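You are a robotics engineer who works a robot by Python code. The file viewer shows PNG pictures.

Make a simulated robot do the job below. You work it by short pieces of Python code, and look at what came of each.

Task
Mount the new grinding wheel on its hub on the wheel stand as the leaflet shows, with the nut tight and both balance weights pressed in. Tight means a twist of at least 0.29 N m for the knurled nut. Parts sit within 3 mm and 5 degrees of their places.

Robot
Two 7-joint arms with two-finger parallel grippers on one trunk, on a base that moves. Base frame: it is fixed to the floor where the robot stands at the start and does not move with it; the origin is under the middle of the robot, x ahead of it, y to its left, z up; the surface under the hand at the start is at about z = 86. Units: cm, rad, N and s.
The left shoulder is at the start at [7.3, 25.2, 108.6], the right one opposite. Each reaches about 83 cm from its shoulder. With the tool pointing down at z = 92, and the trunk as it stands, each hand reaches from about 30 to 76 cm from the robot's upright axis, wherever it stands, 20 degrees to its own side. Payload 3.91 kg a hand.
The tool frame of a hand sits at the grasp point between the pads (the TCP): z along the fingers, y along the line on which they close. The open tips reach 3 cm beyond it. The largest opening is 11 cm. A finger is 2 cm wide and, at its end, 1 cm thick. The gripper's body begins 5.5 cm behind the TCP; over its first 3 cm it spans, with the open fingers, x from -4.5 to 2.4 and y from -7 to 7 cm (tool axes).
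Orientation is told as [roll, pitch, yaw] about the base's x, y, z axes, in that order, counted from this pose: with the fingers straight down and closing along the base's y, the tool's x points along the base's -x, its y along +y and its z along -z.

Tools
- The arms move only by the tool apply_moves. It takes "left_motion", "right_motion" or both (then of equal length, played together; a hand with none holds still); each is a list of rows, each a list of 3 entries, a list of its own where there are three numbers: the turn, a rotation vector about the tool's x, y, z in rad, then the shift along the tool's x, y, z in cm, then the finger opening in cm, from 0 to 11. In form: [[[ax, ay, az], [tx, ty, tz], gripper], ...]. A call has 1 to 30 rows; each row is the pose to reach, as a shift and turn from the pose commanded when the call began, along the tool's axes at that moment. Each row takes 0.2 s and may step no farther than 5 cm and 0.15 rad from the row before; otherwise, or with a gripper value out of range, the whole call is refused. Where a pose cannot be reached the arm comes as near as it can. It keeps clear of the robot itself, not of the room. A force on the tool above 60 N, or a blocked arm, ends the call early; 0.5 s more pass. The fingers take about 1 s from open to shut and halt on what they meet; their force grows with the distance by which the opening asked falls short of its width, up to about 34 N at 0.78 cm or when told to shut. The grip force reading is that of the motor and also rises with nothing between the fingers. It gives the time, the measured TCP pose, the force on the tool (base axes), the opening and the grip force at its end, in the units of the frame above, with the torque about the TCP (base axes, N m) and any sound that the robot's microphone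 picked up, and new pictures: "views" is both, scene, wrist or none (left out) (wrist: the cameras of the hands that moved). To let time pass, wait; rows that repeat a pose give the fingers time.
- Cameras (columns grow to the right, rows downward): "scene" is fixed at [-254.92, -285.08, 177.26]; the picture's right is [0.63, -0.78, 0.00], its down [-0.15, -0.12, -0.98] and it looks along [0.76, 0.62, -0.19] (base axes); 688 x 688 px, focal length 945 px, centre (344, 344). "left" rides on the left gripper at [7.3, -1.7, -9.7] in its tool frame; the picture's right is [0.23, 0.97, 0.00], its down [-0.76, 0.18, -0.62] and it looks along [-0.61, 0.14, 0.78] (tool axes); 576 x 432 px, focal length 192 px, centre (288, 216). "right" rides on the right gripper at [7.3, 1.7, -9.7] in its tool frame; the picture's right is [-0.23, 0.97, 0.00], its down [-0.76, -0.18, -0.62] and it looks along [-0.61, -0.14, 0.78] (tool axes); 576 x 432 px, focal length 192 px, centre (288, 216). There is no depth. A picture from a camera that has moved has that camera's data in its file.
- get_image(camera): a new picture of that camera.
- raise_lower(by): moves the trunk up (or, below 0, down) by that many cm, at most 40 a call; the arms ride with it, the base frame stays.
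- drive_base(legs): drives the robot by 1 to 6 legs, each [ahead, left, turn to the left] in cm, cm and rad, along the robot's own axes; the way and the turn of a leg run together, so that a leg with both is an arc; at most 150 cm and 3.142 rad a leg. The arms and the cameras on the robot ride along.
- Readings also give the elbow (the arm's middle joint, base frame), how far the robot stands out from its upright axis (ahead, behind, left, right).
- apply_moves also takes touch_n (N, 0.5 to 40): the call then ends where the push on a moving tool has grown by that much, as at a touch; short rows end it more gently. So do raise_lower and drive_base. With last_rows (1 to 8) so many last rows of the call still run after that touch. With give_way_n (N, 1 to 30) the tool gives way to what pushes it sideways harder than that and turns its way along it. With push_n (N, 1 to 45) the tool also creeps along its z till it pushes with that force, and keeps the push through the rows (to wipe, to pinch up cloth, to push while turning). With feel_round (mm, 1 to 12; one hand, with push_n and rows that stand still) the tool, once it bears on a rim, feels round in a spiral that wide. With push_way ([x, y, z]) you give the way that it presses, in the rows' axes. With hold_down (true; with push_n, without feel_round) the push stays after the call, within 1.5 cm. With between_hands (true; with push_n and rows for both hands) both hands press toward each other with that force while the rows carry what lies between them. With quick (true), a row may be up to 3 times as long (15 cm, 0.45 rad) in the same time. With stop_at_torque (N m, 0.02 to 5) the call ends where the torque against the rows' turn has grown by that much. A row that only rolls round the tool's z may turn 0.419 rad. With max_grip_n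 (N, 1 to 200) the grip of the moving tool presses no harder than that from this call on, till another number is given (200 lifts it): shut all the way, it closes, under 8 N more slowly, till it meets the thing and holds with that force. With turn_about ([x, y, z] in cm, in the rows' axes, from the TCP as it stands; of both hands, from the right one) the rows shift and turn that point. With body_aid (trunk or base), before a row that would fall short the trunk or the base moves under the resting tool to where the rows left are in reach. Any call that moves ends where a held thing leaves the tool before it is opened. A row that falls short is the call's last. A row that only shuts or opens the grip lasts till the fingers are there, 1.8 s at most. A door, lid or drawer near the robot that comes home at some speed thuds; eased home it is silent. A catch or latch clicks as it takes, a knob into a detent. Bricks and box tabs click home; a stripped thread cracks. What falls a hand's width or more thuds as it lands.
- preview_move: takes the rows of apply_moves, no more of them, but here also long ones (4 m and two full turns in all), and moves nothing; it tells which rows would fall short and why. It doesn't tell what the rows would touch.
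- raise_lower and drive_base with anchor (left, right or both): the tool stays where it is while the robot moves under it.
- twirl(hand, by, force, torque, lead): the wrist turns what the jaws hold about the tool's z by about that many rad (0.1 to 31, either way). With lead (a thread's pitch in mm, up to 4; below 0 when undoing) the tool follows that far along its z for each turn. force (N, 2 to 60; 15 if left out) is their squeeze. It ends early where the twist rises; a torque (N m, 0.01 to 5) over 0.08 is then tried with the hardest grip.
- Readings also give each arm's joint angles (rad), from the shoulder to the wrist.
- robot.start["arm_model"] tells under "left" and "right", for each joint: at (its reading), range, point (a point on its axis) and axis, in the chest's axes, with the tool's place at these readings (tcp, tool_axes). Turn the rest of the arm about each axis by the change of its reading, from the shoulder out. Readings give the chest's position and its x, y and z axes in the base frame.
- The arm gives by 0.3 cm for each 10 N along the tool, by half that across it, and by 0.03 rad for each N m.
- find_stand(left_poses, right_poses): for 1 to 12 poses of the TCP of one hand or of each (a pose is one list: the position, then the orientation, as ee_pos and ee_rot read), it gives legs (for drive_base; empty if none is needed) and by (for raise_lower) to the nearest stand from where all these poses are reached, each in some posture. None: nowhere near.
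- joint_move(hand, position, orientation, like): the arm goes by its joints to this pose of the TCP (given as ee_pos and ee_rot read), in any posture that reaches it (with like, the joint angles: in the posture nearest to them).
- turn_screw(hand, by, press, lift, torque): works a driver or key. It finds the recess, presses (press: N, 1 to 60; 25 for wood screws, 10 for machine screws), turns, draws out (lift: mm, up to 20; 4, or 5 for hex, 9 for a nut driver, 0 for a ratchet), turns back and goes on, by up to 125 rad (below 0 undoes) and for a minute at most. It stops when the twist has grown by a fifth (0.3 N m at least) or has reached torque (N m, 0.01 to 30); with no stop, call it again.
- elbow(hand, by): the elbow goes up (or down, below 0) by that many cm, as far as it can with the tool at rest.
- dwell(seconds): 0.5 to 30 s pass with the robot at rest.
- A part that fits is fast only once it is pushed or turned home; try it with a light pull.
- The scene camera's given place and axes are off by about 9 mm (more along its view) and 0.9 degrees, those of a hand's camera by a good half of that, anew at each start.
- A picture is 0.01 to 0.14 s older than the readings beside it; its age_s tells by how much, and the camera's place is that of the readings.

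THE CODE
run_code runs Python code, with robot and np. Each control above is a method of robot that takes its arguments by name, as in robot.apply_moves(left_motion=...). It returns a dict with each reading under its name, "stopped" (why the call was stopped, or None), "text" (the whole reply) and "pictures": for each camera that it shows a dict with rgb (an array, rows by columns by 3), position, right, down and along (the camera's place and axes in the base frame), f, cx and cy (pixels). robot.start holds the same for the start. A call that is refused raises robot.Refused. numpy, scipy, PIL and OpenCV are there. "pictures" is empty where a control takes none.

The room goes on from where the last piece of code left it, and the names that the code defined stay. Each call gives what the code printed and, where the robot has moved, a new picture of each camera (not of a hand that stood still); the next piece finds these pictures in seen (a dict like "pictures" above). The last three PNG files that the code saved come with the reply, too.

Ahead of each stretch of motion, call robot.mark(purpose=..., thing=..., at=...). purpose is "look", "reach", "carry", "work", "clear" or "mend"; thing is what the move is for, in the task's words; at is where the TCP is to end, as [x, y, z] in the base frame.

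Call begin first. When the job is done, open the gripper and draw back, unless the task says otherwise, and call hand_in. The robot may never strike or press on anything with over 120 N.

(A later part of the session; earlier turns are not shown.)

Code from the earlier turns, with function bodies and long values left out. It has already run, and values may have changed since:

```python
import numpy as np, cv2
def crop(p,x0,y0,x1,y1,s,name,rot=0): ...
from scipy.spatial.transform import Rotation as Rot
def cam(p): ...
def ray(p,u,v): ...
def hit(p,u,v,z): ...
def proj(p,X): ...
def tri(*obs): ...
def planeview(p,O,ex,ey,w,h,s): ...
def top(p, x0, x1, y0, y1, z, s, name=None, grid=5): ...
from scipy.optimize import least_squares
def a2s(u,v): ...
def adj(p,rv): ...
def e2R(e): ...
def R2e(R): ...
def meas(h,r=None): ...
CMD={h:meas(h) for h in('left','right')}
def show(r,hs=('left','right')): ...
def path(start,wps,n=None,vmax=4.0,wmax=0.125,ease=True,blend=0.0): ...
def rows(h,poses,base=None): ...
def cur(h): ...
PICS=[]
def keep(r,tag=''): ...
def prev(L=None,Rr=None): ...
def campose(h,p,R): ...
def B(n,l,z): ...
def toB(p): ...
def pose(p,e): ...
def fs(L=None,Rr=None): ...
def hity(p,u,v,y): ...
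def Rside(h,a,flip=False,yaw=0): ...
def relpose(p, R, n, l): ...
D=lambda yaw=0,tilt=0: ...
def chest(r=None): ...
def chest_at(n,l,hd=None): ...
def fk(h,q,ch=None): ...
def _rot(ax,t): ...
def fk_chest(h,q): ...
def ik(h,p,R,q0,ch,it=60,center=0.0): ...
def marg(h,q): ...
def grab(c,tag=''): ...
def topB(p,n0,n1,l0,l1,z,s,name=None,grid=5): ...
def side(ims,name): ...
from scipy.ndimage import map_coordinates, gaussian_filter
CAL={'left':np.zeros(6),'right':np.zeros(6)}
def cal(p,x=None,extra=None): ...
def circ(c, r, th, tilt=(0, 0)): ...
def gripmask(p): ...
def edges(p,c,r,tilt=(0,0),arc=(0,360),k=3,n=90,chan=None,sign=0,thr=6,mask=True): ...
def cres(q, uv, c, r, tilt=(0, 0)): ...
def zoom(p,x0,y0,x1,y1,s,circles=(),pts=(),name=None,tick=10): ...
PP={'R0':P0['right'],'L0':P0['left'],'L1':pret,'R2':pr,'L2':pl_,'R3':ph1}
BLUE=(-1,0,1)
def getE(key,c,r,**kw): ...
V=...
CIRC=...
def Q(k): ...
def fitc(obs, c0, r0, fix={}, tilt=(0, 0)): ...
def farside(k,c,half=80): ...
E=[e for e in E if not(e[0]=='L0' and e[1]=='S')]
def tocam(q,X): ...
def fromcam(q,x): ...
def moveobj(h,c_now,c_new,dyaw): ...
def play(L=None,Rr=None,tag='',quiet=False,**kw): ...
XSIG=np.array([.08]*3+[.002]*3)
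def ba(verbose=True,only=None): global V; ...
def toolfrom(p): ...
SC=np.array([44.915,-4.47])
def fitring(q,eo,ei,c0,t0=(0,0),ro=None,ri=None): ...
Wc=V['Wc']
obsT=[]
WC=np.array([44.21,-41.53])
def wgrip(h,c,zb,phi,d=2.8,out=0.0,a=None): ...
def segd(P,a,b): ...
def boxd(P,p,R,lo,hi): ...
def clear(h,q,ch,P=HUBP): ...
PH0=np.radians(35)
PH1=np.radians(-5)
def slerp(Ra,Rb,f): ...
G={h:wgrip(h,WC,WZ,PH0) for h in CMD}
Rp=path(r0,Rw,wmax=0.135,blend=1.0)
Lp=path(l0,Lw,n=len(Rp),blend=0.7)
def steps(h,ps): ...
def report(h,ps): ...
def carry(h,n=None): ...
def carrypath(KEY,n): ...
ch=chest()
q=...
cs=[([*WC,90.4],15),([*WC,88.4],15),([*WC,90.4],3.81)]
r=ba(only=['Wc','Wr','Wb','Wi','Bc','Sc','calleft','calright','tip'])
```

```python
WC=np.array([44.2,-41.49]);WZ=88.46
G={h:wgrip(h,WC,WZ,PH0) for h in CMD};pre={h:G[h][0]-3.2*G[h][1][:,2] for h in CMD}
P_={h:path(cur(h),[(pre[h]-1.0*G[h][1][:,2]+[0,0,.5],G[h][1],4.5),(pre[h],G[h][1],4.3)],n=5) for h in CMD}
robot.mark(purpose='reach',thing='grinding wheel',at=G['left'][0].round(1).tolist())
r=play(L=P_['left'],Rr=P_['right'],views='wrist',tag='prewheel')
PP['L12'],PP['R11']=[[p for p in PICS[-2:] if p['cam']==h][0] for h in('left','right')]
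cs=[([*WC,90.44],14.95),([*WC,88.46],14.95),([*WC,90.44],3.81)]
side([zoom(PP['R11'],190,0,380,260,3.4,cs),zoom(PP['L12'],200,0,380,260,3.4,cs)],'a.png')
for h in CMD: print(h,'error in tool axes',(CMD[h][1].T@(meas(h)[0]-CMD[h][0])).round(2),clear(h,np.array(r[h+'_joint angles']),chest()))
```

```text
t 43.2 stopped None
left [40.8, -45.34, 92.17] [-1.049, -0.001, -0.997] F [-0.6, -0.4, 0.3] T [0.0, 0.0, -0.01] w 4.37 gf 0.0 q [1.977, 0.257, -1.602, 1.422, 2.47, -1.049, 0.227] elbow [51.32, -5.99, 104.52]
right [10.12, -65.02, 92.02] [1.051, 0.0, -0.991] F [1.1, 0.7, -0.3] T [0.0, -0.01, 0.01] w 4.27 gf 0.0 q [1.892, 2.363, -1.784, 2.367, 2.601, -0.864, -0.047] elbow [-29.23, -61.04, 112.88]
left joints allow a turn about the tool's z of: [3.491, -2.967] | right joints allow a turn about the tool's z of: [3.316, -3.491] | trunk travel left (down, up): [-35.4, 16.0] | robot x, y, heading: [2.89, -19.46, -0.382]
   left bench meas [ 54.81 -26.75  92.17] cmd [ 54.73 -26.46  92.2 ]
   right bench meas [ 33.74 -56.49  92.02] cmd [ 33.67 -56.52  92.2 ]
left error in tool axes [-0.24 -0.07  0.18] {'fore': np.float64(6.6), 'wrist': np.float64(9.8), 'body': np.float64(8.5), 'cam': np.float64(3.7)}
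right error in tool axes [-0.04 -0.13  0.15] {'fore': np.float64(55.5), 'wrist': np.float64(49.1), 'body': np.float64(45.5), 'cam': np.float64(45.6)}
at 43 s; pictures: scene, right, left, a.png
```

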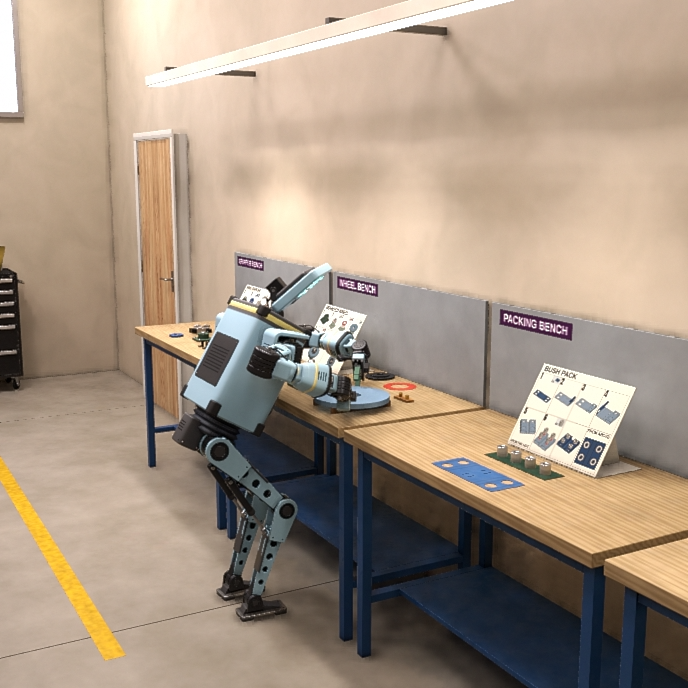

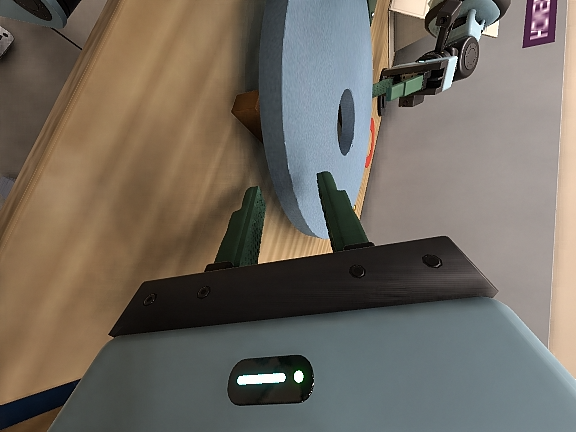

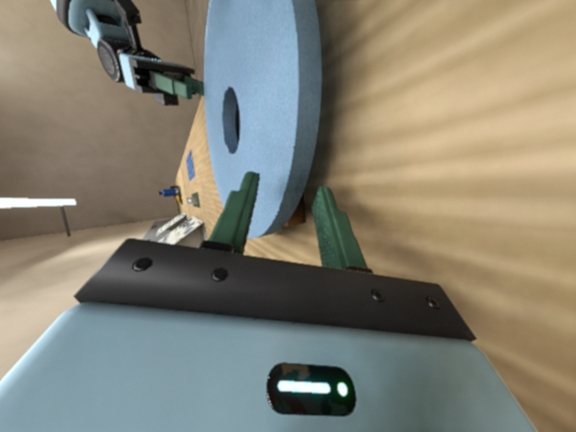

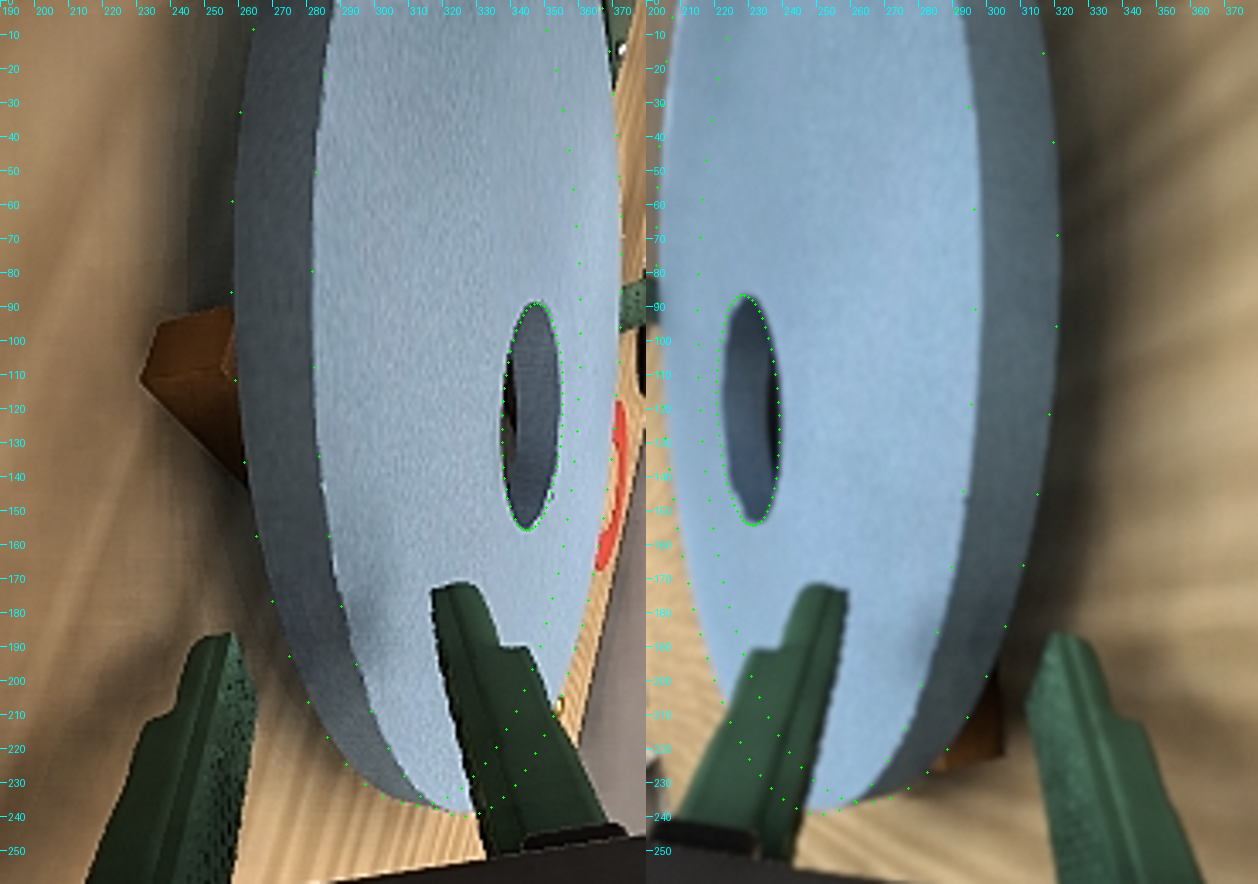

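```python
OFF={'left':np.array([0.2,0.0,-0.1]),'right':np.array([0.03,0.08,-0.1])}
def wpose(h,c,zb,phi,g):
    p,R,w=wgrip(h,c,zb,phi);return (p+R@OFF[h],R,g)
P_={h:path(cur(h),[wpose(h,WC,WZ,PH0,4.0)],n=5) for h in CMD}
r=play(L=P_['left'],Rr=P_['right'],touch_n=6,tag='atwheel')
if not r['stopped']:
    r=play(L=[wpose('left',WC,WZ,PH0,1.0)],Rr=[wpose('right',WC,WZ,PH0,1.0)],views='wrist',tag='wheelgrip')
    PP['L13'],PP['R12']=[[p for p in PICS[-2:] if p['cam']==h][0] for h in('left','right')]
    side([zoom(PP['R12'],220,0,410,260,3.4,cs),zoom(PP['L13'],170,0,350,260,3.4,cs)],'a.png')
```

```text
t 45.2 stopped None
left [38.48, -46.48, 90.71] [-1.049, -0.001, -0.997] F [0.5, 0.0, -0.4] T [-0.03, -0.01, 0.05] w 4.07 gf 0.0 q [1.95, 0.218, -1.616, 1.443, 2.435, -0.988, 0.25] elbow [50.8, -6.93, 103.67]
right [12.35, -63.61, 90.55] [1.051, 0.0, -0.991] F [-0.3, 0.0, 0.5] T [0.03, 0.02, 0.01] w 4.08 gf 0.1 q [1.885, 2.285, -1.833, 2.405, 2.564, -0.738, -0.028] elbow [-28.15, -63.21, 112.33]
left joints allow a turn about the tool's z of: [3.491, -2.967] | right joints allow a turn about the tool's z of: [3.316, -3.491] | trunk travel left (down, up): [-35.4, 16.0] | robot x, y, heading: [2.89, -19.45, -0.382]
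   left bench meas [ 53.09 -28.68  90.71] cmd [ 53.02 -28.54  90.65]
   right bench meas [ 35.28 -54.35  90.55] cmd [ 35.21 -54.27  90.72]
t 45.9 stopped None
left [38.52, -46.45, 90.66] [-1.064, -0.004, -0.998] F [1.3, 1.3, -0.1] T [-0.46, 0.43, -0.06] w 2.96 gf 34.3 q [1.939, 0.222, -1.609, 1.442, 2.44, -0.99, 0.236] elbow [50.63, -6.87, 103.27]
right [12.36, -63.64, 90.51] [1.068, 0.004, -0.993] F [-0.7, -0.3, 1.3] T [0.48, -0.55, -0.02] w 2.98 gf 33.5 q [1.899, 2.288, -1.847, 2.4, 2.578, -0.747, -0.042] elbow [-28.14, -63.0, 111.99]
left joints allow a turn about the tool's z of: [3.491, -2.967] | right joints allow a turn about the tool's z of: [3.316, -3.491] | trunk travel left (down, up): [-35.4, 16.0] | robot x, y, heading: [2.9, -19.45, -0.382]
   left bench meas [ 53.12 -28.64  90.66] cmd [ 53.02 -28.54  90.65]
   right bench meas [ 35.3  -54.38  90.51] cmd [ 35.21 -54.27  90.72]
at 46 s; pictures: scene, right, left, a.png
```

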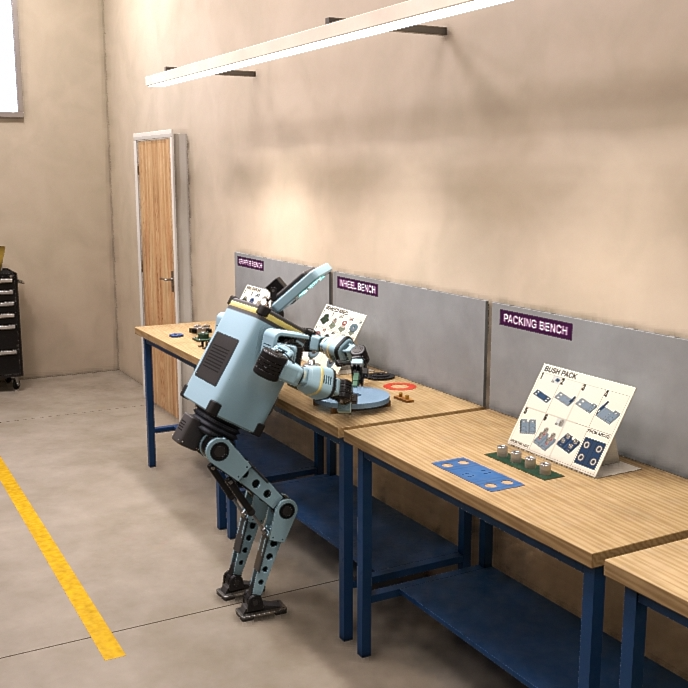

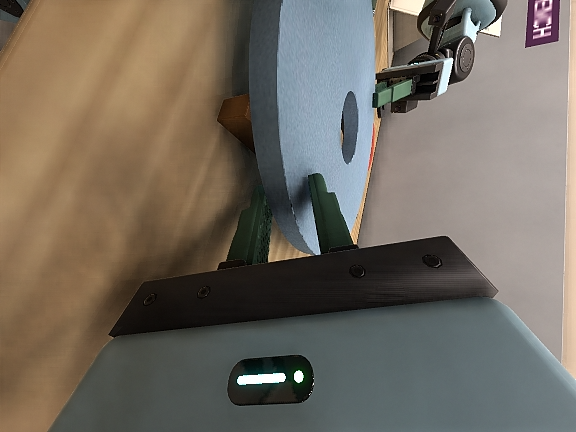

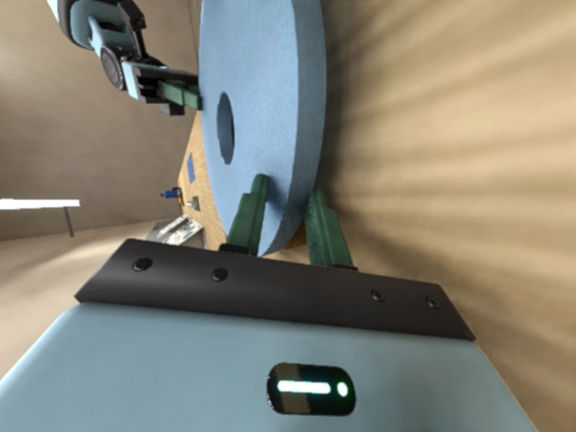

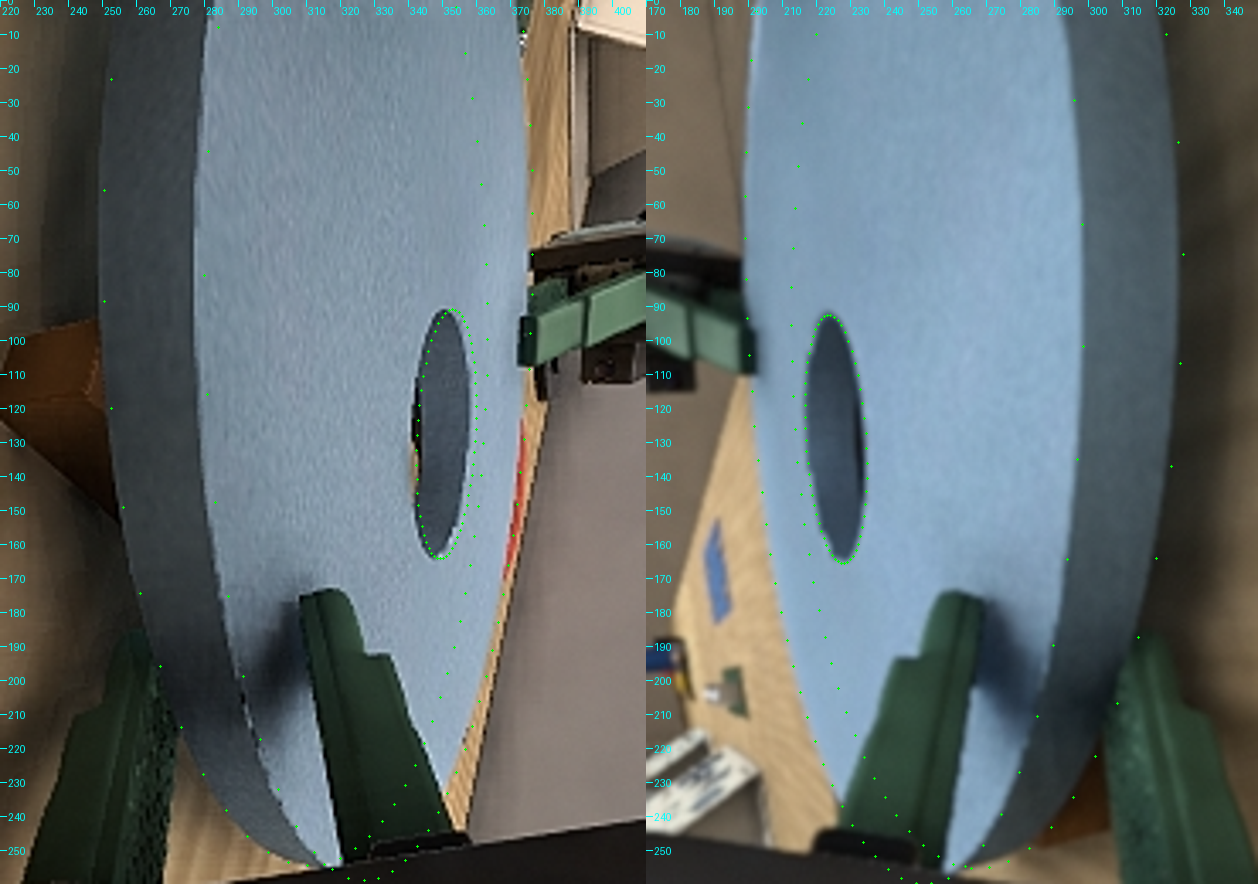

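```python
KEY=np.array([[*WC,WZ,PH0],[WC[0]+0.5,WC[1],WZ+3,PH0-.01],[WC[0]+3.5,WC[1]+0.5,WZ+8.5,PH0-.12],[WC[0]+6.5,WC[1]+4.5,101.3,np.radians(14)],[WC[0]+7,WC[1]+15,101.6,np.radians(1)],[SC[0]+4,SC[1]-9,101.6,PH1],[*SC,100.4,PH1]])
lift=[KEY[0]+(KEY[1]-KEY[0])*f for f in(0.15,0.4,0.72,1.0)]
CP=carrypath(KEY[1:],22)
mk=lambda h,K,g=1.0:[wpose(h,k[:2],k[2],k[3],g) for k in K]
r=prev(L=mk('left',lift)+mk('left',CP)+[wpose('left',SC,92.9,PH1,1)],Rr=mk('right',lift)+mk('right',CP)+[wpose('right',SC,92.9,PH1,1)])
if 'every row' in r['text']:
    robot.mark(purpose='carry',thing='grinding wheel',at=wpose('right',SC,92.9,PH1,1)[0].round(1).tolist())
    r=play(L=mk('left',lift),Rr=mk('right',lift),views='wrist',tag='wheellift')
    PP['L14'],PP['R13']=[[p for p in PICS[-2:] if p['cam']==h][0] for h in('left','right')]
    k=lift[-1];cs=[([*k[:2],k[2]+1.98],14.95),([*k[:2],k[2]],14.95),([*k[:2],k[2]+1.98],3.81)]
    side([zoom(PP['R13'],220,0,410,260,3.4,cs),zoom(PP['L14'],170,0,350,260,3.4,cs)],'a.png')
```

```text
every row is in reach
t 47.7 stopped None
left [38.9, -46.61, 93.91] [-1.057, -0.006, -0.988] F [1.4, 1.9, -14.7] T [-0.45, 0.22, -0.03] w 2.9 gf 33.9 q [1.986, 0.234, -1.576, 1.464, 2.442, -1.004, 0.295] elbow [51.18, -6.45, 104.71]
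right [12.9, -63.87, 93.55] [1.065, 0.006, -0.983] F [-1.9, -0.8, -14.8] T [0.45, -0.3, -0.08] w 3.0 gf 34.0 q [1.876, 2.306, -1.714, 2.419, 2.608, -0.794, 0.045] elbow [-28.2, -62.79, 112.81]
left joints allow a turn about the tool's z of: [3.491, -2.967] | right joints allow a turn about the tool's z of: [3.142, -3.665] | trunk travel left (down, up): [-35.4, 16.0] | robot x, y, heading: [2.89, -19.46, -0.382]
   left bench meas [ 53.53 -28.64  93.91] cmd [ 53.39 -28.45  93.65]
   right bench meas [ 35.89 -54.39  93.55] cmd [ 35.84 -54.36  93.72]
at 48 s; pictures: scene, right, left, a.png
```

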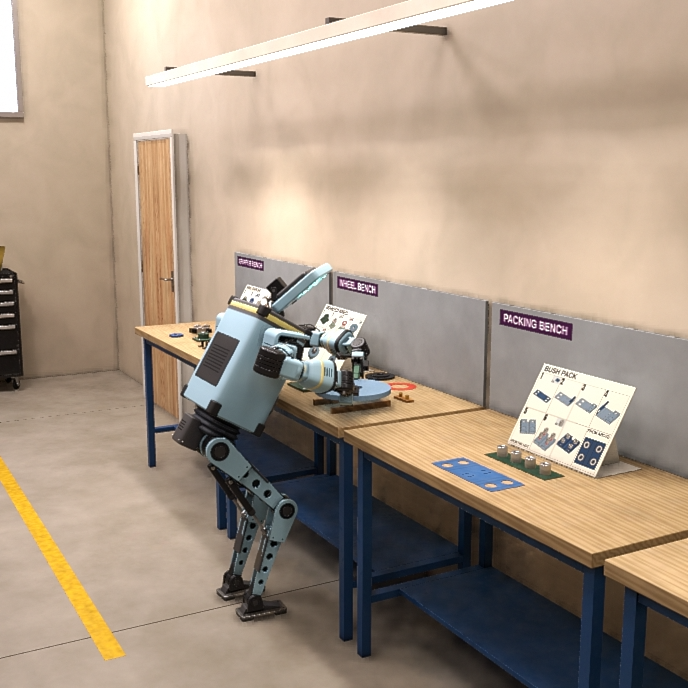

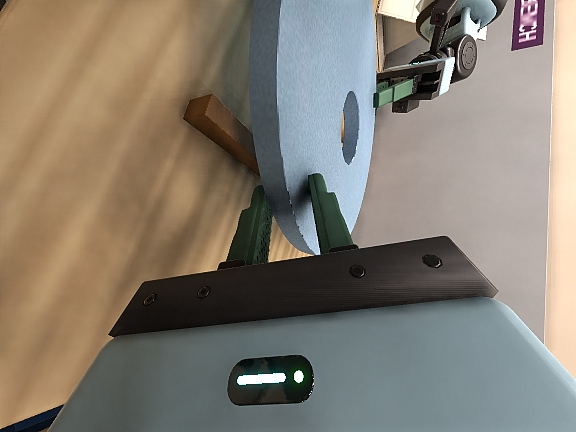

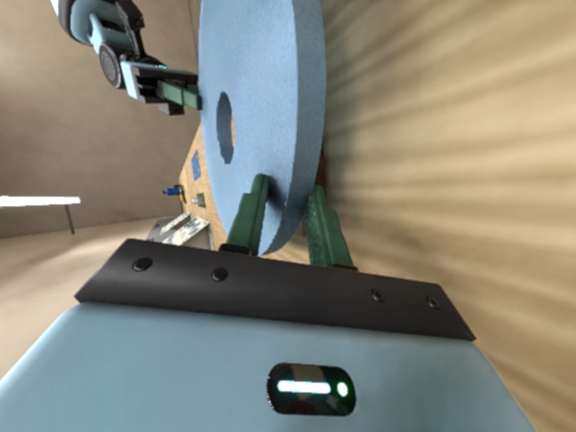

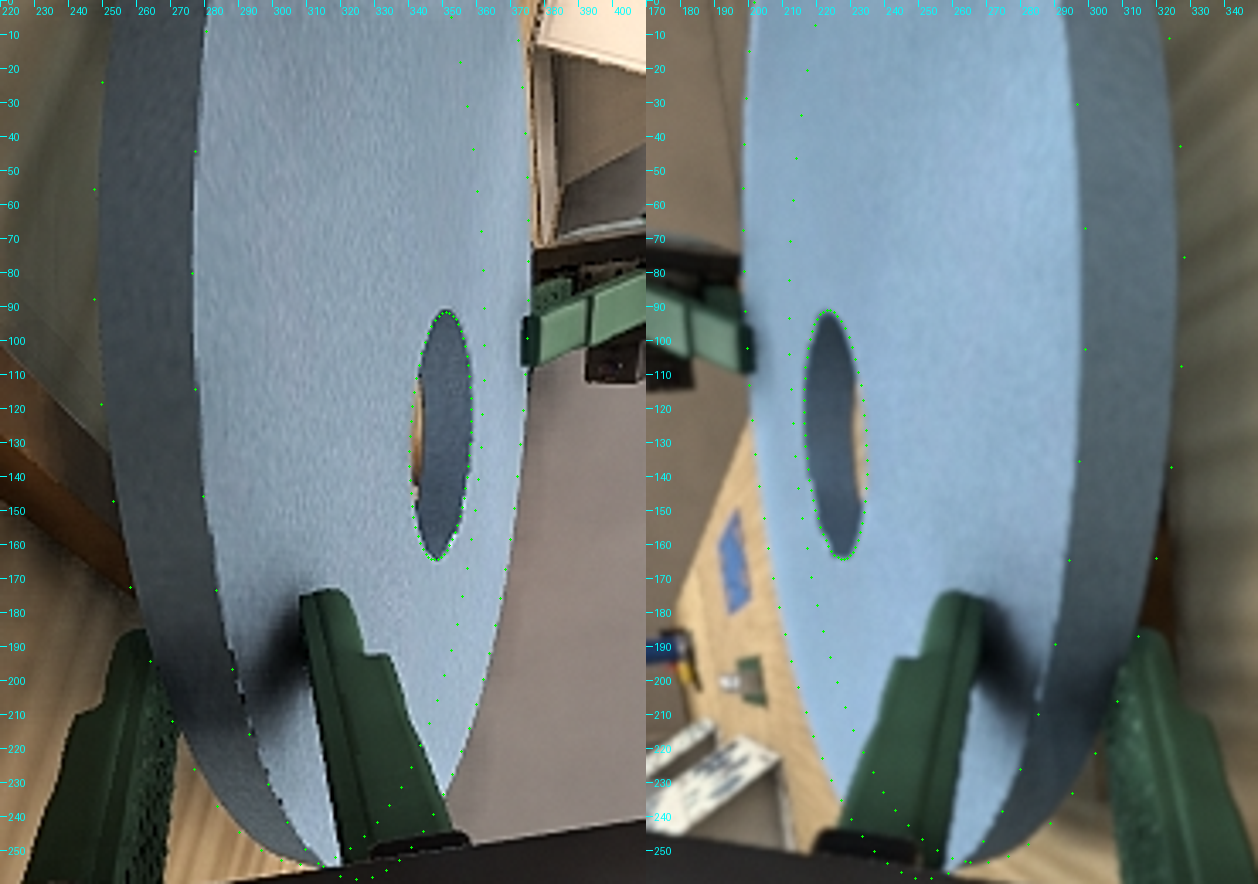

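```python
print(steps('left',mk('left',CP)),steps('right',mk('right',CP)))
r=play(L=mk('left',CP),Rr=mk('right',CP),views='wrist',tag='wheelhover')
PP['L15'],PP['R14']=[[p for p in PICS[-2:] if p['cam']==h][0] for h in('left','right')]
k=CP[-1];cs=[([*k[:2],k[2]+1.98],14.95),([*k[:2],k[2]],14.95),([*k[:2],k[2]+1.98],3.81),([*SC,92.85],7.18)]+[(V[n],.4) for n in('PbNL','PbNR','PbFL','PbFR')]
side([zoom(PP['R14'],160,0,390,260,3,cs),zoom(PP['L15'],190,0,420,260,3,cs)],'a.png')
```

```text
(2.75, 0.084) (2.93, 0.084)
t 52.5 stopped None
left [44.18, -5.67, 102.82] [-1.059, -0.009, -0.303] F [-0.7, 4.4, -14.0] T [-0.54, -0.08, -0.21] w 2.85 gf 34.4 q [2.351, 1.74, -1.667, 2.304, 2.531, -1.091, 0.475] elbow [28.92, 33.37, 107.95]
right [35.35, -35.89, 102.64] [1.055, 0.001, -0.299] F [0.1, -5.3, -14.8] T [0.4, 0.14, -0.21] w 2.97 gf 34.1 q [2.047, 0.895, -1.379, 2.32, 1.962, -0.684, 1.208] elbow [12.33, -76.36, 107.88]
left joints allow a turn about the tool's z of: [3.491, -2.443] | right joints allow a turn about the tool's z of: [2.618, -4.363] | trunk travel left (down, up): [-35.4, 16.0] | robot x, y, heading: [2.89, -19.45, -0.382]
   left bench meas [ 43.09  11.29 102.82] cmd [ 43.35  11.12 102.59]
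   right bench meas [ 46.22 -20.03 102.64] cmd [ 46.25 -20.04 102.66]
at 52 s; pictures: scene, right, left, a.png
```

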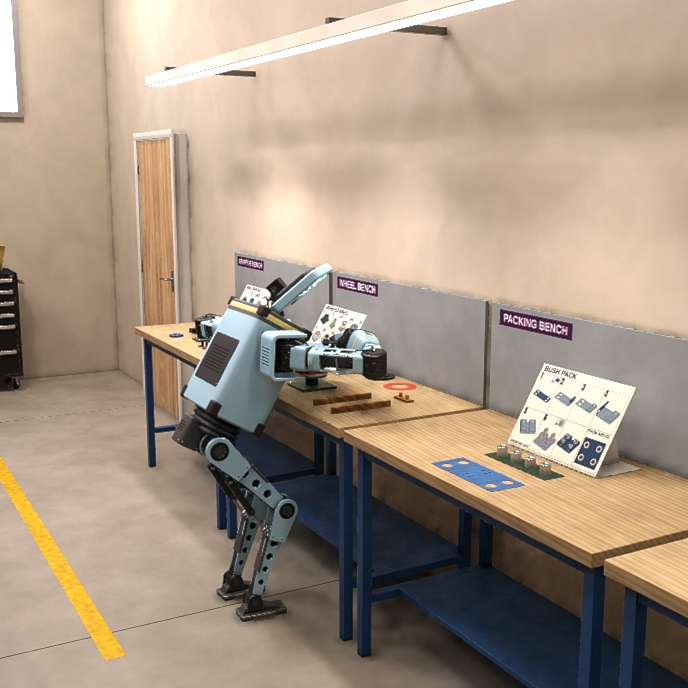

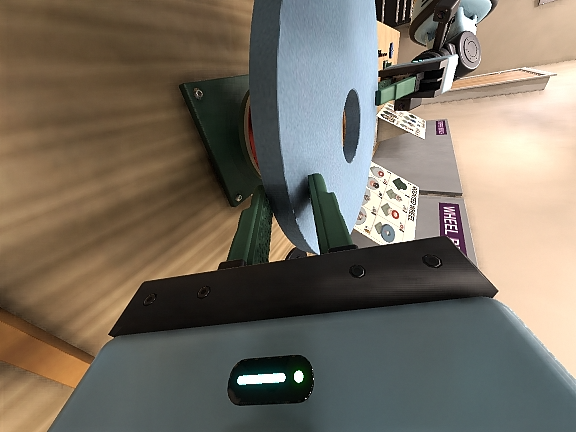

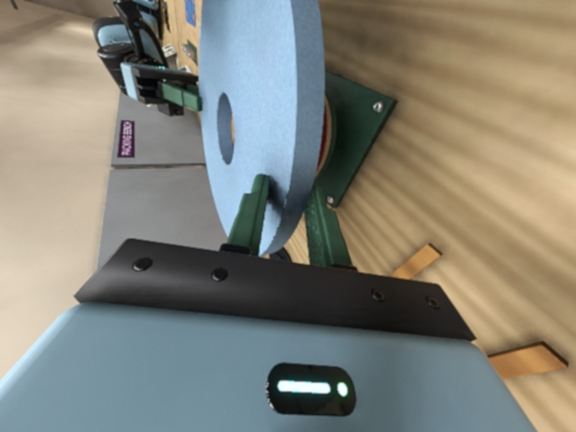

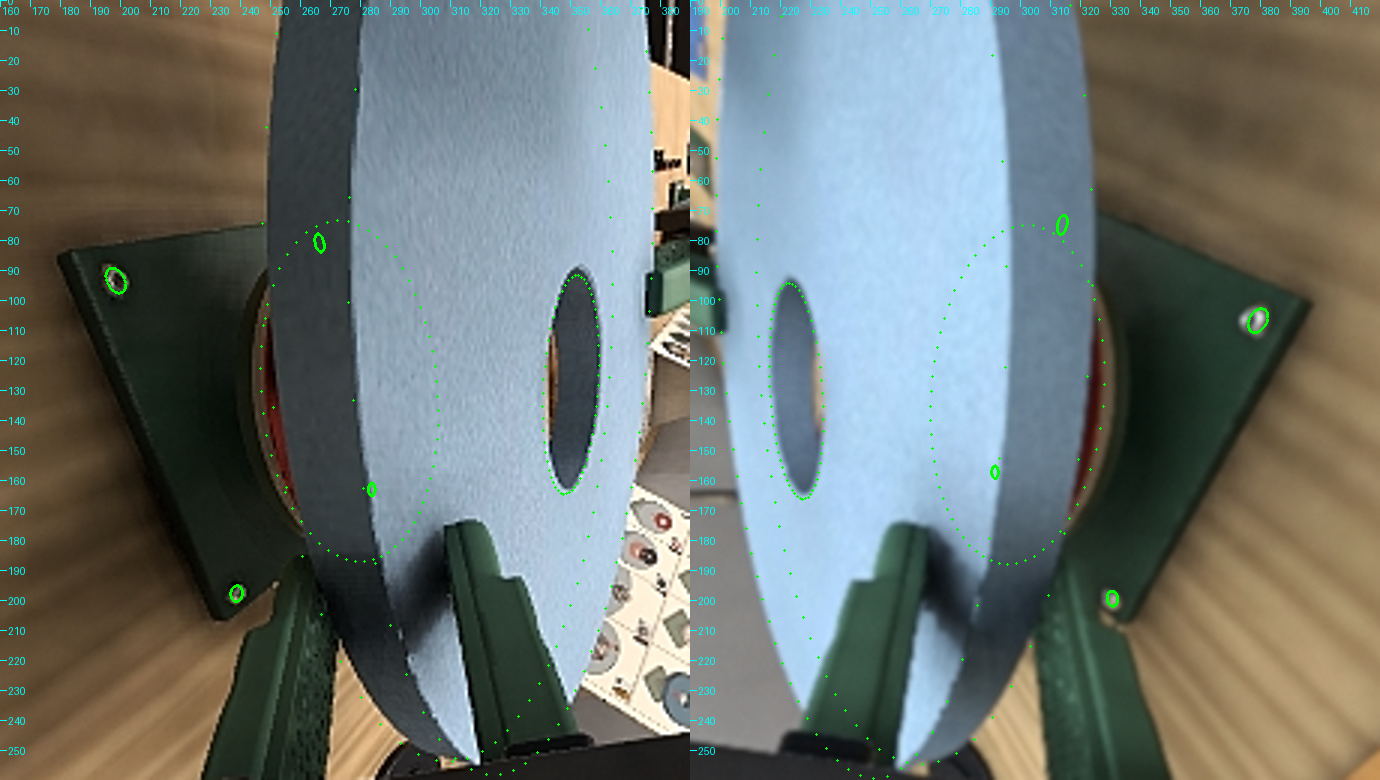

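```python
def wheel_edges(k,c,zb):
    f0,f1=farside(k,c,55);top_=[*c,zb+1.98]
    return [('o',getE(k,top_,14.95,arc=(f0,f1),n=40,chan=BLUE,sign=-1,k=3)),('o',getE(k,top_,14.95,arc=(f0+180,f1+180),n=40,chan=(1,1,1),sign=-1,k=3)),
            ('b',getE(k,[*c,zb],14.95,arc=(f0+180,f1+180),n=40,chan=BLUE,sign=-1,k=3,thr=3)),('i',getE(k,top_,3.8,n=60,chan=(1,1,1),sign=1,k=4))]
def blob(p,uv,r=6,q=0.5):
    u,v=int(uv[0]),int(uv[1]);g=p['rgb'][v-r:v+r+1,u-r:u+r+1].astype(float);g=g[...,0]+g[...,2]
    w=np.clip(g-(np.median(g)+q*(g.max()-np.median(g))*.5),0,None)>0;yy,xx=np.nonzero(w)
    return np.array([(xx.min()+xx.max())/2+u-r+.5,(yy.min()+yy.max())/2+v-r+.5])
def fitwheel(keys,c,zb,pts,circs={}):
    Eg={k:wheel_edges(k,c,zb) for k in keys};x0=np.r_[c,zb+1.98,0,0,np.zeros(6*len(keys))]
    def f(d,det=False):
        x=x0+d-1;out=[];nrm=Rot.from_rotvec([x[3],x[4],0]).apply([0,0,1.])
        for i,k in enumerate(keys):
            xx=x[5+6*i:11+6*i];q=cal(PP[k],CAL[PP[k]['cam']],xx);out.append(xx/XSIG)
            for t,e in Eg[k]:
                if len(e)<3: continue
                rr=cres(q,e,x[:3]-(nrm*1.96 if t=='b' else 0),V['Wi'][0] if t=='i' else V['Wr'][0],x[3:5]);out.append(rr/.3*min(1,np.sqrt(12/len(e))))
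            for X,uv in pts.get(k,[]): out.append((proj(q,B(*X))-uv)/.4)
            for cc,r_,e in circs.get(k,[]): out.append(cres(q,e,cc,r_)/.3*min(1,np.sqrt(12/len(e))))
        return np.concatenate(out)
    r=least_squares(f,np.ones(len(x0)),loss='soft_l1',f_scale=1.5,diff_step=1e-4);x=x0+r.x-1
    print('wheel top centre, tilt',x[:5].round(4),'+-',np.sqrt(np.diag(np.linalg.pinv(r.jac.T@r.jac)))[:5].round(3),'cams',x[5:].round(3),'rms',np.sqrt((r.fun**2).mean()).round(2))
    return x,Eg
pts={}
for k,ns in(('R14',('PbNR','PbFR')),('L15',('PbNL','PbFL'))):
    pts[k]=[(V[n],blob(PP[k],proj(cal(PP[k]),B(*V[n])))) for n in ns];print(k,[(uv,proj(cal(PP[k]),B(*X)).round(1)) for X,uv in pts[k]])
xw,Eg=fitwheel(['R14','L15'],SC-[0.2,0],100.5,pts);print(SC)
side([zoom(PP['R14'],160,0,390,260,3,[],np.vstack([e for t,e in Eg['R14']]+[uv for X,uv in pts['R14']])),zoom(PP['L15'],190,0,420,260,3,[],np.vstack([e for t,e in Eg['L15']]+[uv for X,uv in pts['L15']]))],'a.png')
```

```text
R14 [(array([199.5,  92.5]), array([198.6,  93.6])), (array([240. , 199.5]), array([238.9, 197.9]))]
L15 [(array([377.5, 107.5]), array([379.3, 106.9])), (array([330.5, 201.5]), array([330.8, 199.5]))]
wheel top centre, tilt [ 4.470580e+01 -4.428400e+00  1.023478e+02 -1.100000e-03 -5.100000e-03] +- [0.041 0.042 0.044 0.001 0.002] cams [-0.105  0.033 -0.034  0.     0.     0.001  0.057  0.055 -0.15  -0.001
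 -0.001  0.   ] rms 1.15
[44.915 -4.47 ]
at 52 s; pictures: a.png
```

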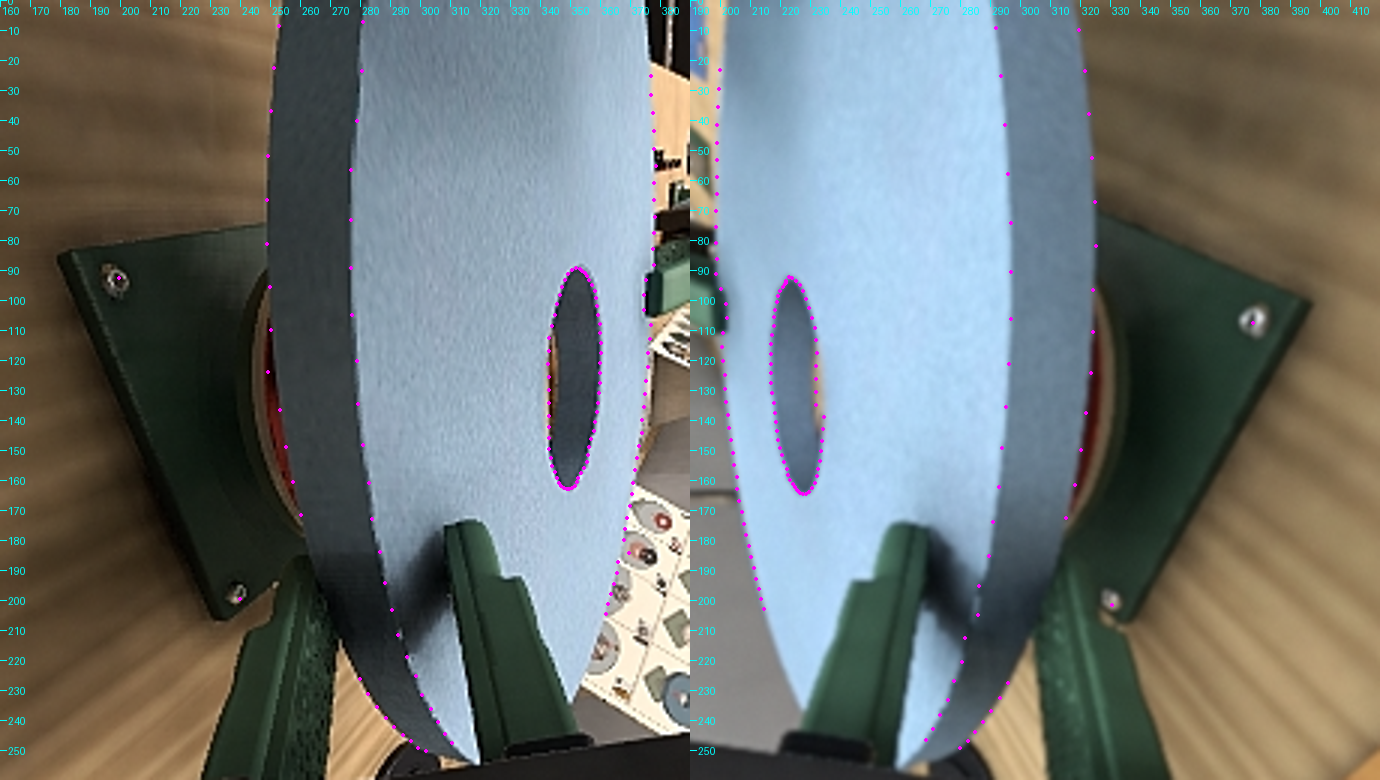

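```python
cW=SC+[0.21,-0.04]
K=[[*(SC+(cW-SC)*min(1,f*1.6)),100.4-3.95*f,PH1] for f in(0.12,0.35,0.62,0.85,1.0)]
r=play(L=mk('left',K),Rr=mk('right',K),views='wrist',tag='wheellow')
PP['L16'],PP['R15']=[[p for p in PICS[-2:] if p['cam']==h][0] for h in('left','right')]
xw,Eg=fitwheel(['R15','L16'],SC,96.45,{})
def QQ(k,xx): q=dict(PP[k]);q.update(cal(PP[k],CAL[PP[k]['cam']],xx));return q
cs=[(xw[:3],3.8,xw[3:5]),([xw[0],xw[1],98.05],1.33),([xw[0],xw[1],97.88],1.5)]
side([zoom(QQ('R15',xw[5:11]),325,80,375,175,9,cs,tick=5),zoom(QQ('L16',xw[11:17]),200,80,250,175,9,cs,tick=5)],'a.png')
```

```text
t 53.9 stopped None
left [44.68, -5.93, 98.94] [-1.059, -0.009, -0.301] F [-0.3, 5.9, -13.2] T [-0.5, -0.09, -0.24] w 2.85 gf 34.1 q [2.306, 1.738, -1.784, 2.3, 2.487, -1.021, 0.361] elbow [29.15, 33.23, 108.07]
right [35.65, -36.13, 98.87] [1.053, 0.001, -0.3] F [-0.4, -5.8, -15.3] T [0.35, 0.14, -0.09] w 2.96 gf 34.0 q [1.951, 0.899, -1.429, 2.311, 1.887, -0.644, 1.143] elbow [12.03, -76.32, 106.14]
left joints allow a turn about the tool's z of: [3.491, -2.618] | right joints allow a turn about the tool's z of: [2.618, -4.189] | trunk travel left (down, up): [-35.4, 16.0] | robot x, y, heading: [2.89, -19.46, -0.382]
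   left bench meas [43.65 11.24 98.94] cmd [43.56 11.08 98.64]
   right bench meas [ 46.59 -20.14  98.87] cmd [ 46.46 -20.08  98.71]
wheel top centre, tilt [ 4.50547e+01 -4.44040e+00  9.84956e+01 -2.60000e-03 -6.90000e-03] +- [0.09  0.079 0.074 0.002 0.002] cams [-0.018  0.149 -0.053  0.001  0.002  0.     0.096  0.029 -0.087  0.001
 -0.001 -0.002] rms 1.36
at 54 s; pictures: scene, right, left, a.png
```

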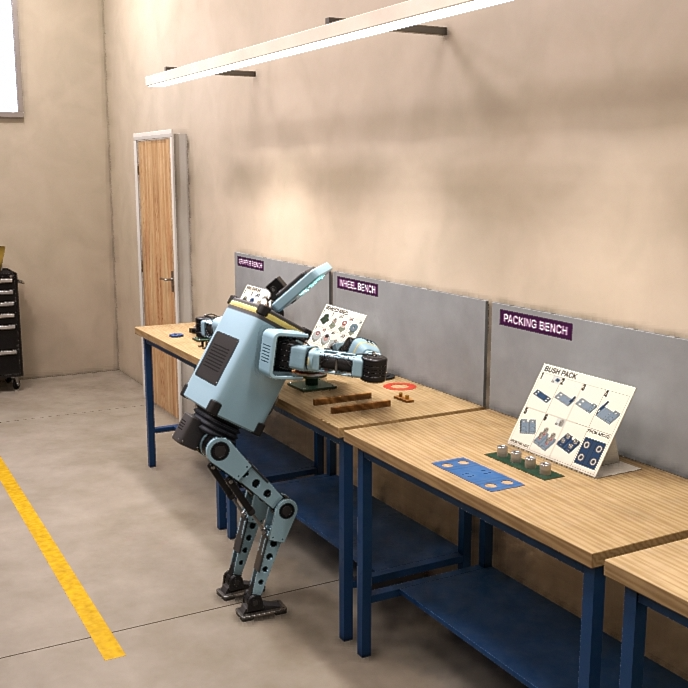

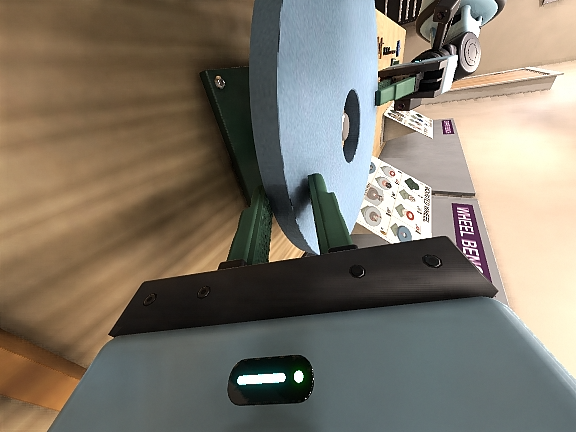

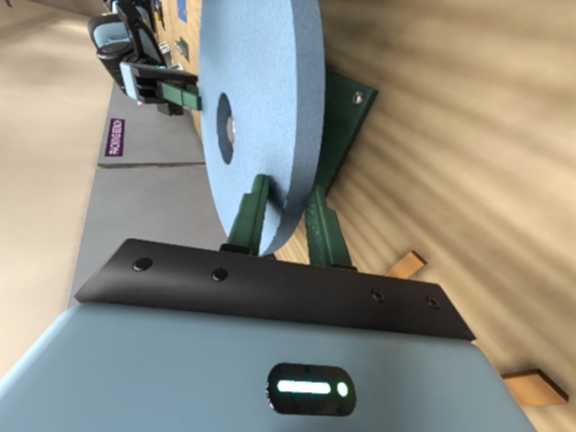

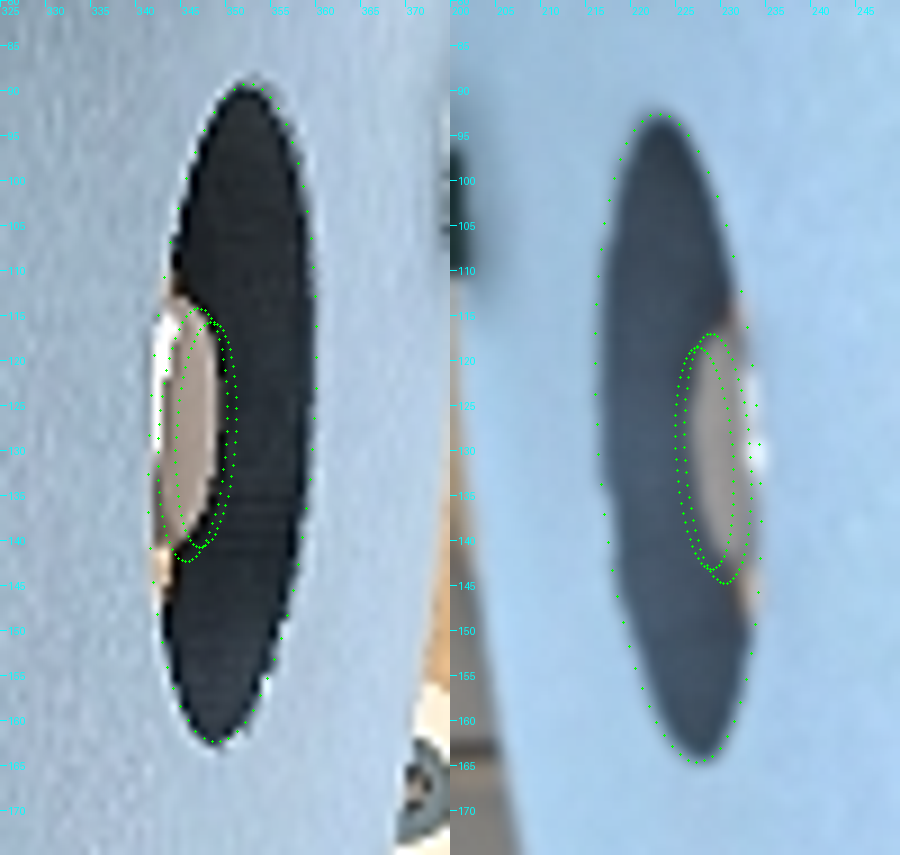

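```python
cW=cW+[-0.15,-0.03]
K=[[*cW,z,PH1] for z in(96.3,96.05,95.8,95.55,95.3,95.0,94.6,94.2,93.8,93.4,93.1,92.85,92.6,92.4,92.2)]
r=play(L=mk('left',K),Rr=mk('right',K),views='wrist',tag='wheeldown',touch_n=9)
PP['L17'],PP['R16']=[[p for p in PICS[-2:] if p['cam']==h][0] for h in('left','right')]
side([zoom(PP['R16'],315,70,405,185,7,tick=5),zoom(PP['L17'],175,70,265,185,7,tick=5)],'a.png')
```

```text
t 55.6 stopped stopped in row 6 (left hand): the force on the tool changed by as much as was asked; the commanded pose now lies on the row's line, as far along as the tool got
left [44.46, -5.87, 98.0] [-1.056, -0.011, -0.303] F [0.3, 2.8, -14.1] T [-0.38, -0.02, -0.13] w 2.85 gf 33.9 q [2.285, 1.738, -1.792, 2.3, 2.477, -1.007, 0.337] elbow [29.15, 33.23, 108.07]
right [35.47, -36.0, 97.94] [1.06, 0.003, -0.301] F [-0.7, -3.3, -14.3] T [0.41, 0.07, -0.04] w 2.94 gf 33.2 q [1.925, 0.904, -1.438, 2.318, 1.866, -0.628, 1.136] elbow [11.64, -76.38, 105.2]
left joints allow a turn about the tool's z of: [3.491, -2.618] | right joints allow a turn about the tool's z of: [2.618, -4.189] | trunk travel left (down, up): [-35.5, 16.0] | robot x, y, heading: [2.9, -19.46, -0.382] | stopped in row 6 (left hand): the force on the tool changed by as much as was asked; the commanded pose now lies on the row's line, as far along as the tool got
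   left bench meas [43.42 11.21 98.  ] cmd [43.41 11.05 97.99]
   right bench meas [ 46.37 -20.09  97.94] cmd [ 46.31 -20.11  97.94]
at 56 s; pictures: scene, right, left, a.png
```

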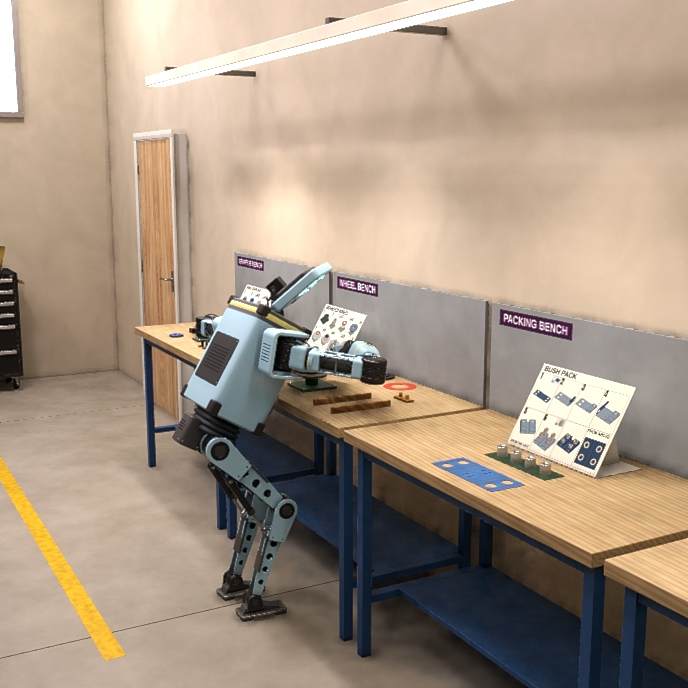

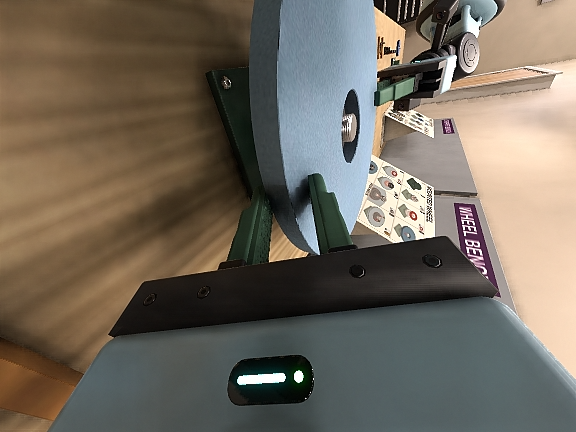

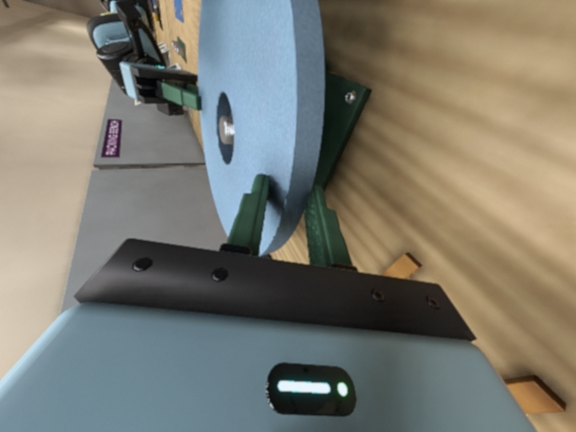

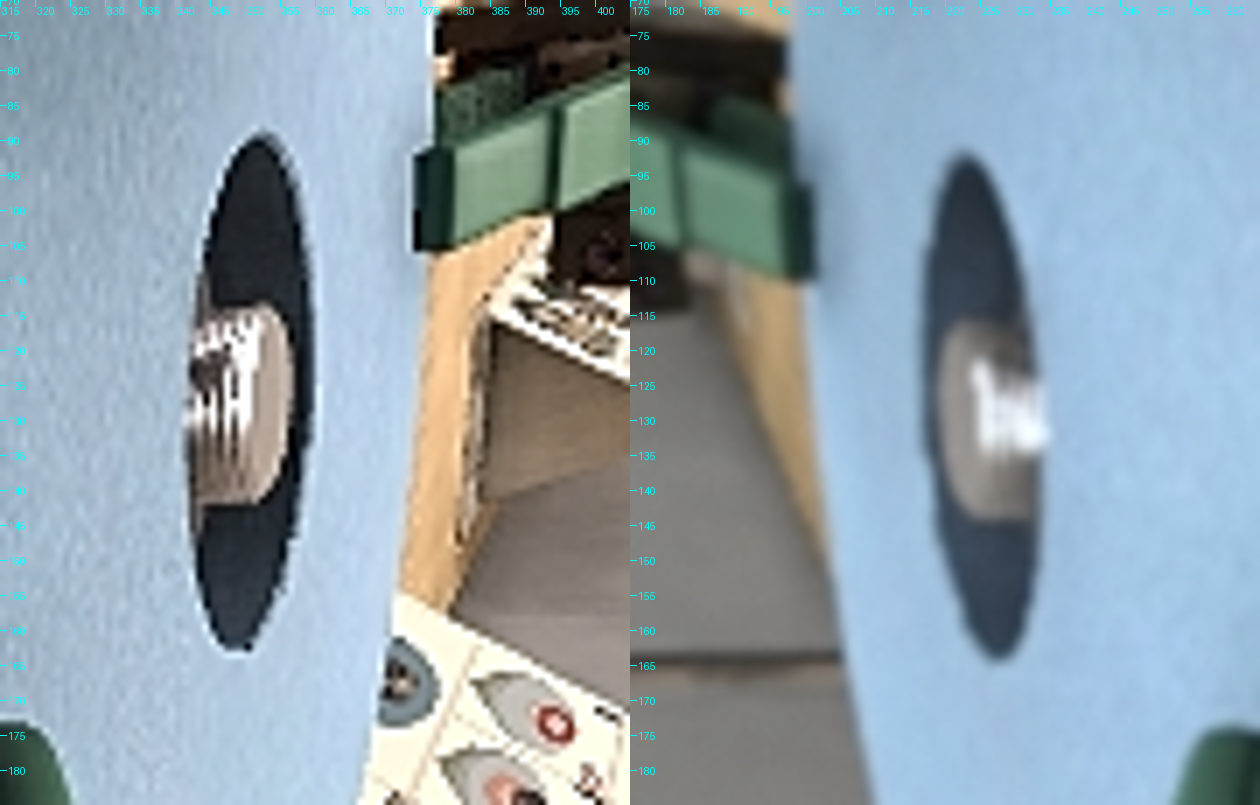

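```python
pts={}
for k,ns in(('R16',('PbNR',)),('L17',('PbNL',))):
    pts[k]=[(V[n],blob(PP[k],proj(cal(PP[k]),B(*V[n])))) for n in ns]
xw,Eg=fitwheel(['R16','L17'],SC,95.6,pts)
qs={'R16':QQ('R16',xw[5:11]),'L17':QQ('L17',xw[11:17])}
def sil(q,z,c):
    # the two silhouette edges of the spindle at height z -> rays
    out=[];C=toB(q['position']);d=(np.array(c)-C[:2]);d/=np.linalg.norm(d);t=np.array([-d[1],d[0]])
    s=np.linspace(-2.4,2.4,193);P=np.array([B(*(c+t*x),z) for x in s]);uv=proj(q,P)
    g=map_coordinates(q['rgb'].astype(float)[...,0],(uv-.5)[:,::-1].T,order=1);dg=np.gradient(gaussian_filter(g,2))
    i0=np.argmax(dg*(abs(s+1.5)<.45));i1=np.argmin(dg*(abs(s-1.5)<.45));return t,(s[i0]+s[i1])/2,(s[i1]-s[i0])/2
A_=[];b_=[]
for k,q in qs.items():
    for z in(97.1,97.3,97.5):
        t,o,r_=sil(q,z,xw[:2]);print(k,z,t.round(2),round(o,3),round(r_,3));A_.append(t);b_.append(o)
print('spindle minus bore',np.linalg.lstsq(np.array(A_),np.array(b_),rcond=None)[0].round(3))
cs=[(xw[:3],3.8,xw[3:5]),([xw[0],xw[1],97.85],1.33),([xw[0],xw[1],97.68],1.5),([xw[0],xw[1],95.85],3.53)]
side([zoom(qs['R16'],325,80,375,175,9,cs,tick=5),zoom(qs['L17'],200,80,250,175,9,cs,tick=5)],'a.png')
```

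```text
wheel top centre, tilt [ 4.50004e+01 -4.43010e+00  9.75814e+01  4.00000e-04 -5.20000e-03] +- [0.034 0.037 0.037 0.001 0.002] cams [-0.017  0.037 -0.009  0.002  0.     0.001  0.041  0.071 -0.101 -0.
 -0.002 -0.   ] rms 0.93
R16 97.1 [-0.97  0.22] -0.013 1.387
R16 97.3 [-0.97  0.22] 0.075 1.475
R16 97.5 [-0.97  0.22] 0.05 1.45
L17 97.1 [0.92 0.38] -0.038 1.487
L17 97.3 [0.92 0.38] 0.2 1.25
L17 97.5 [0.92 0.38] 0.2 1.25
spindle minus bore [0.022 0.262]
at 56 s; pictures: a.png
```

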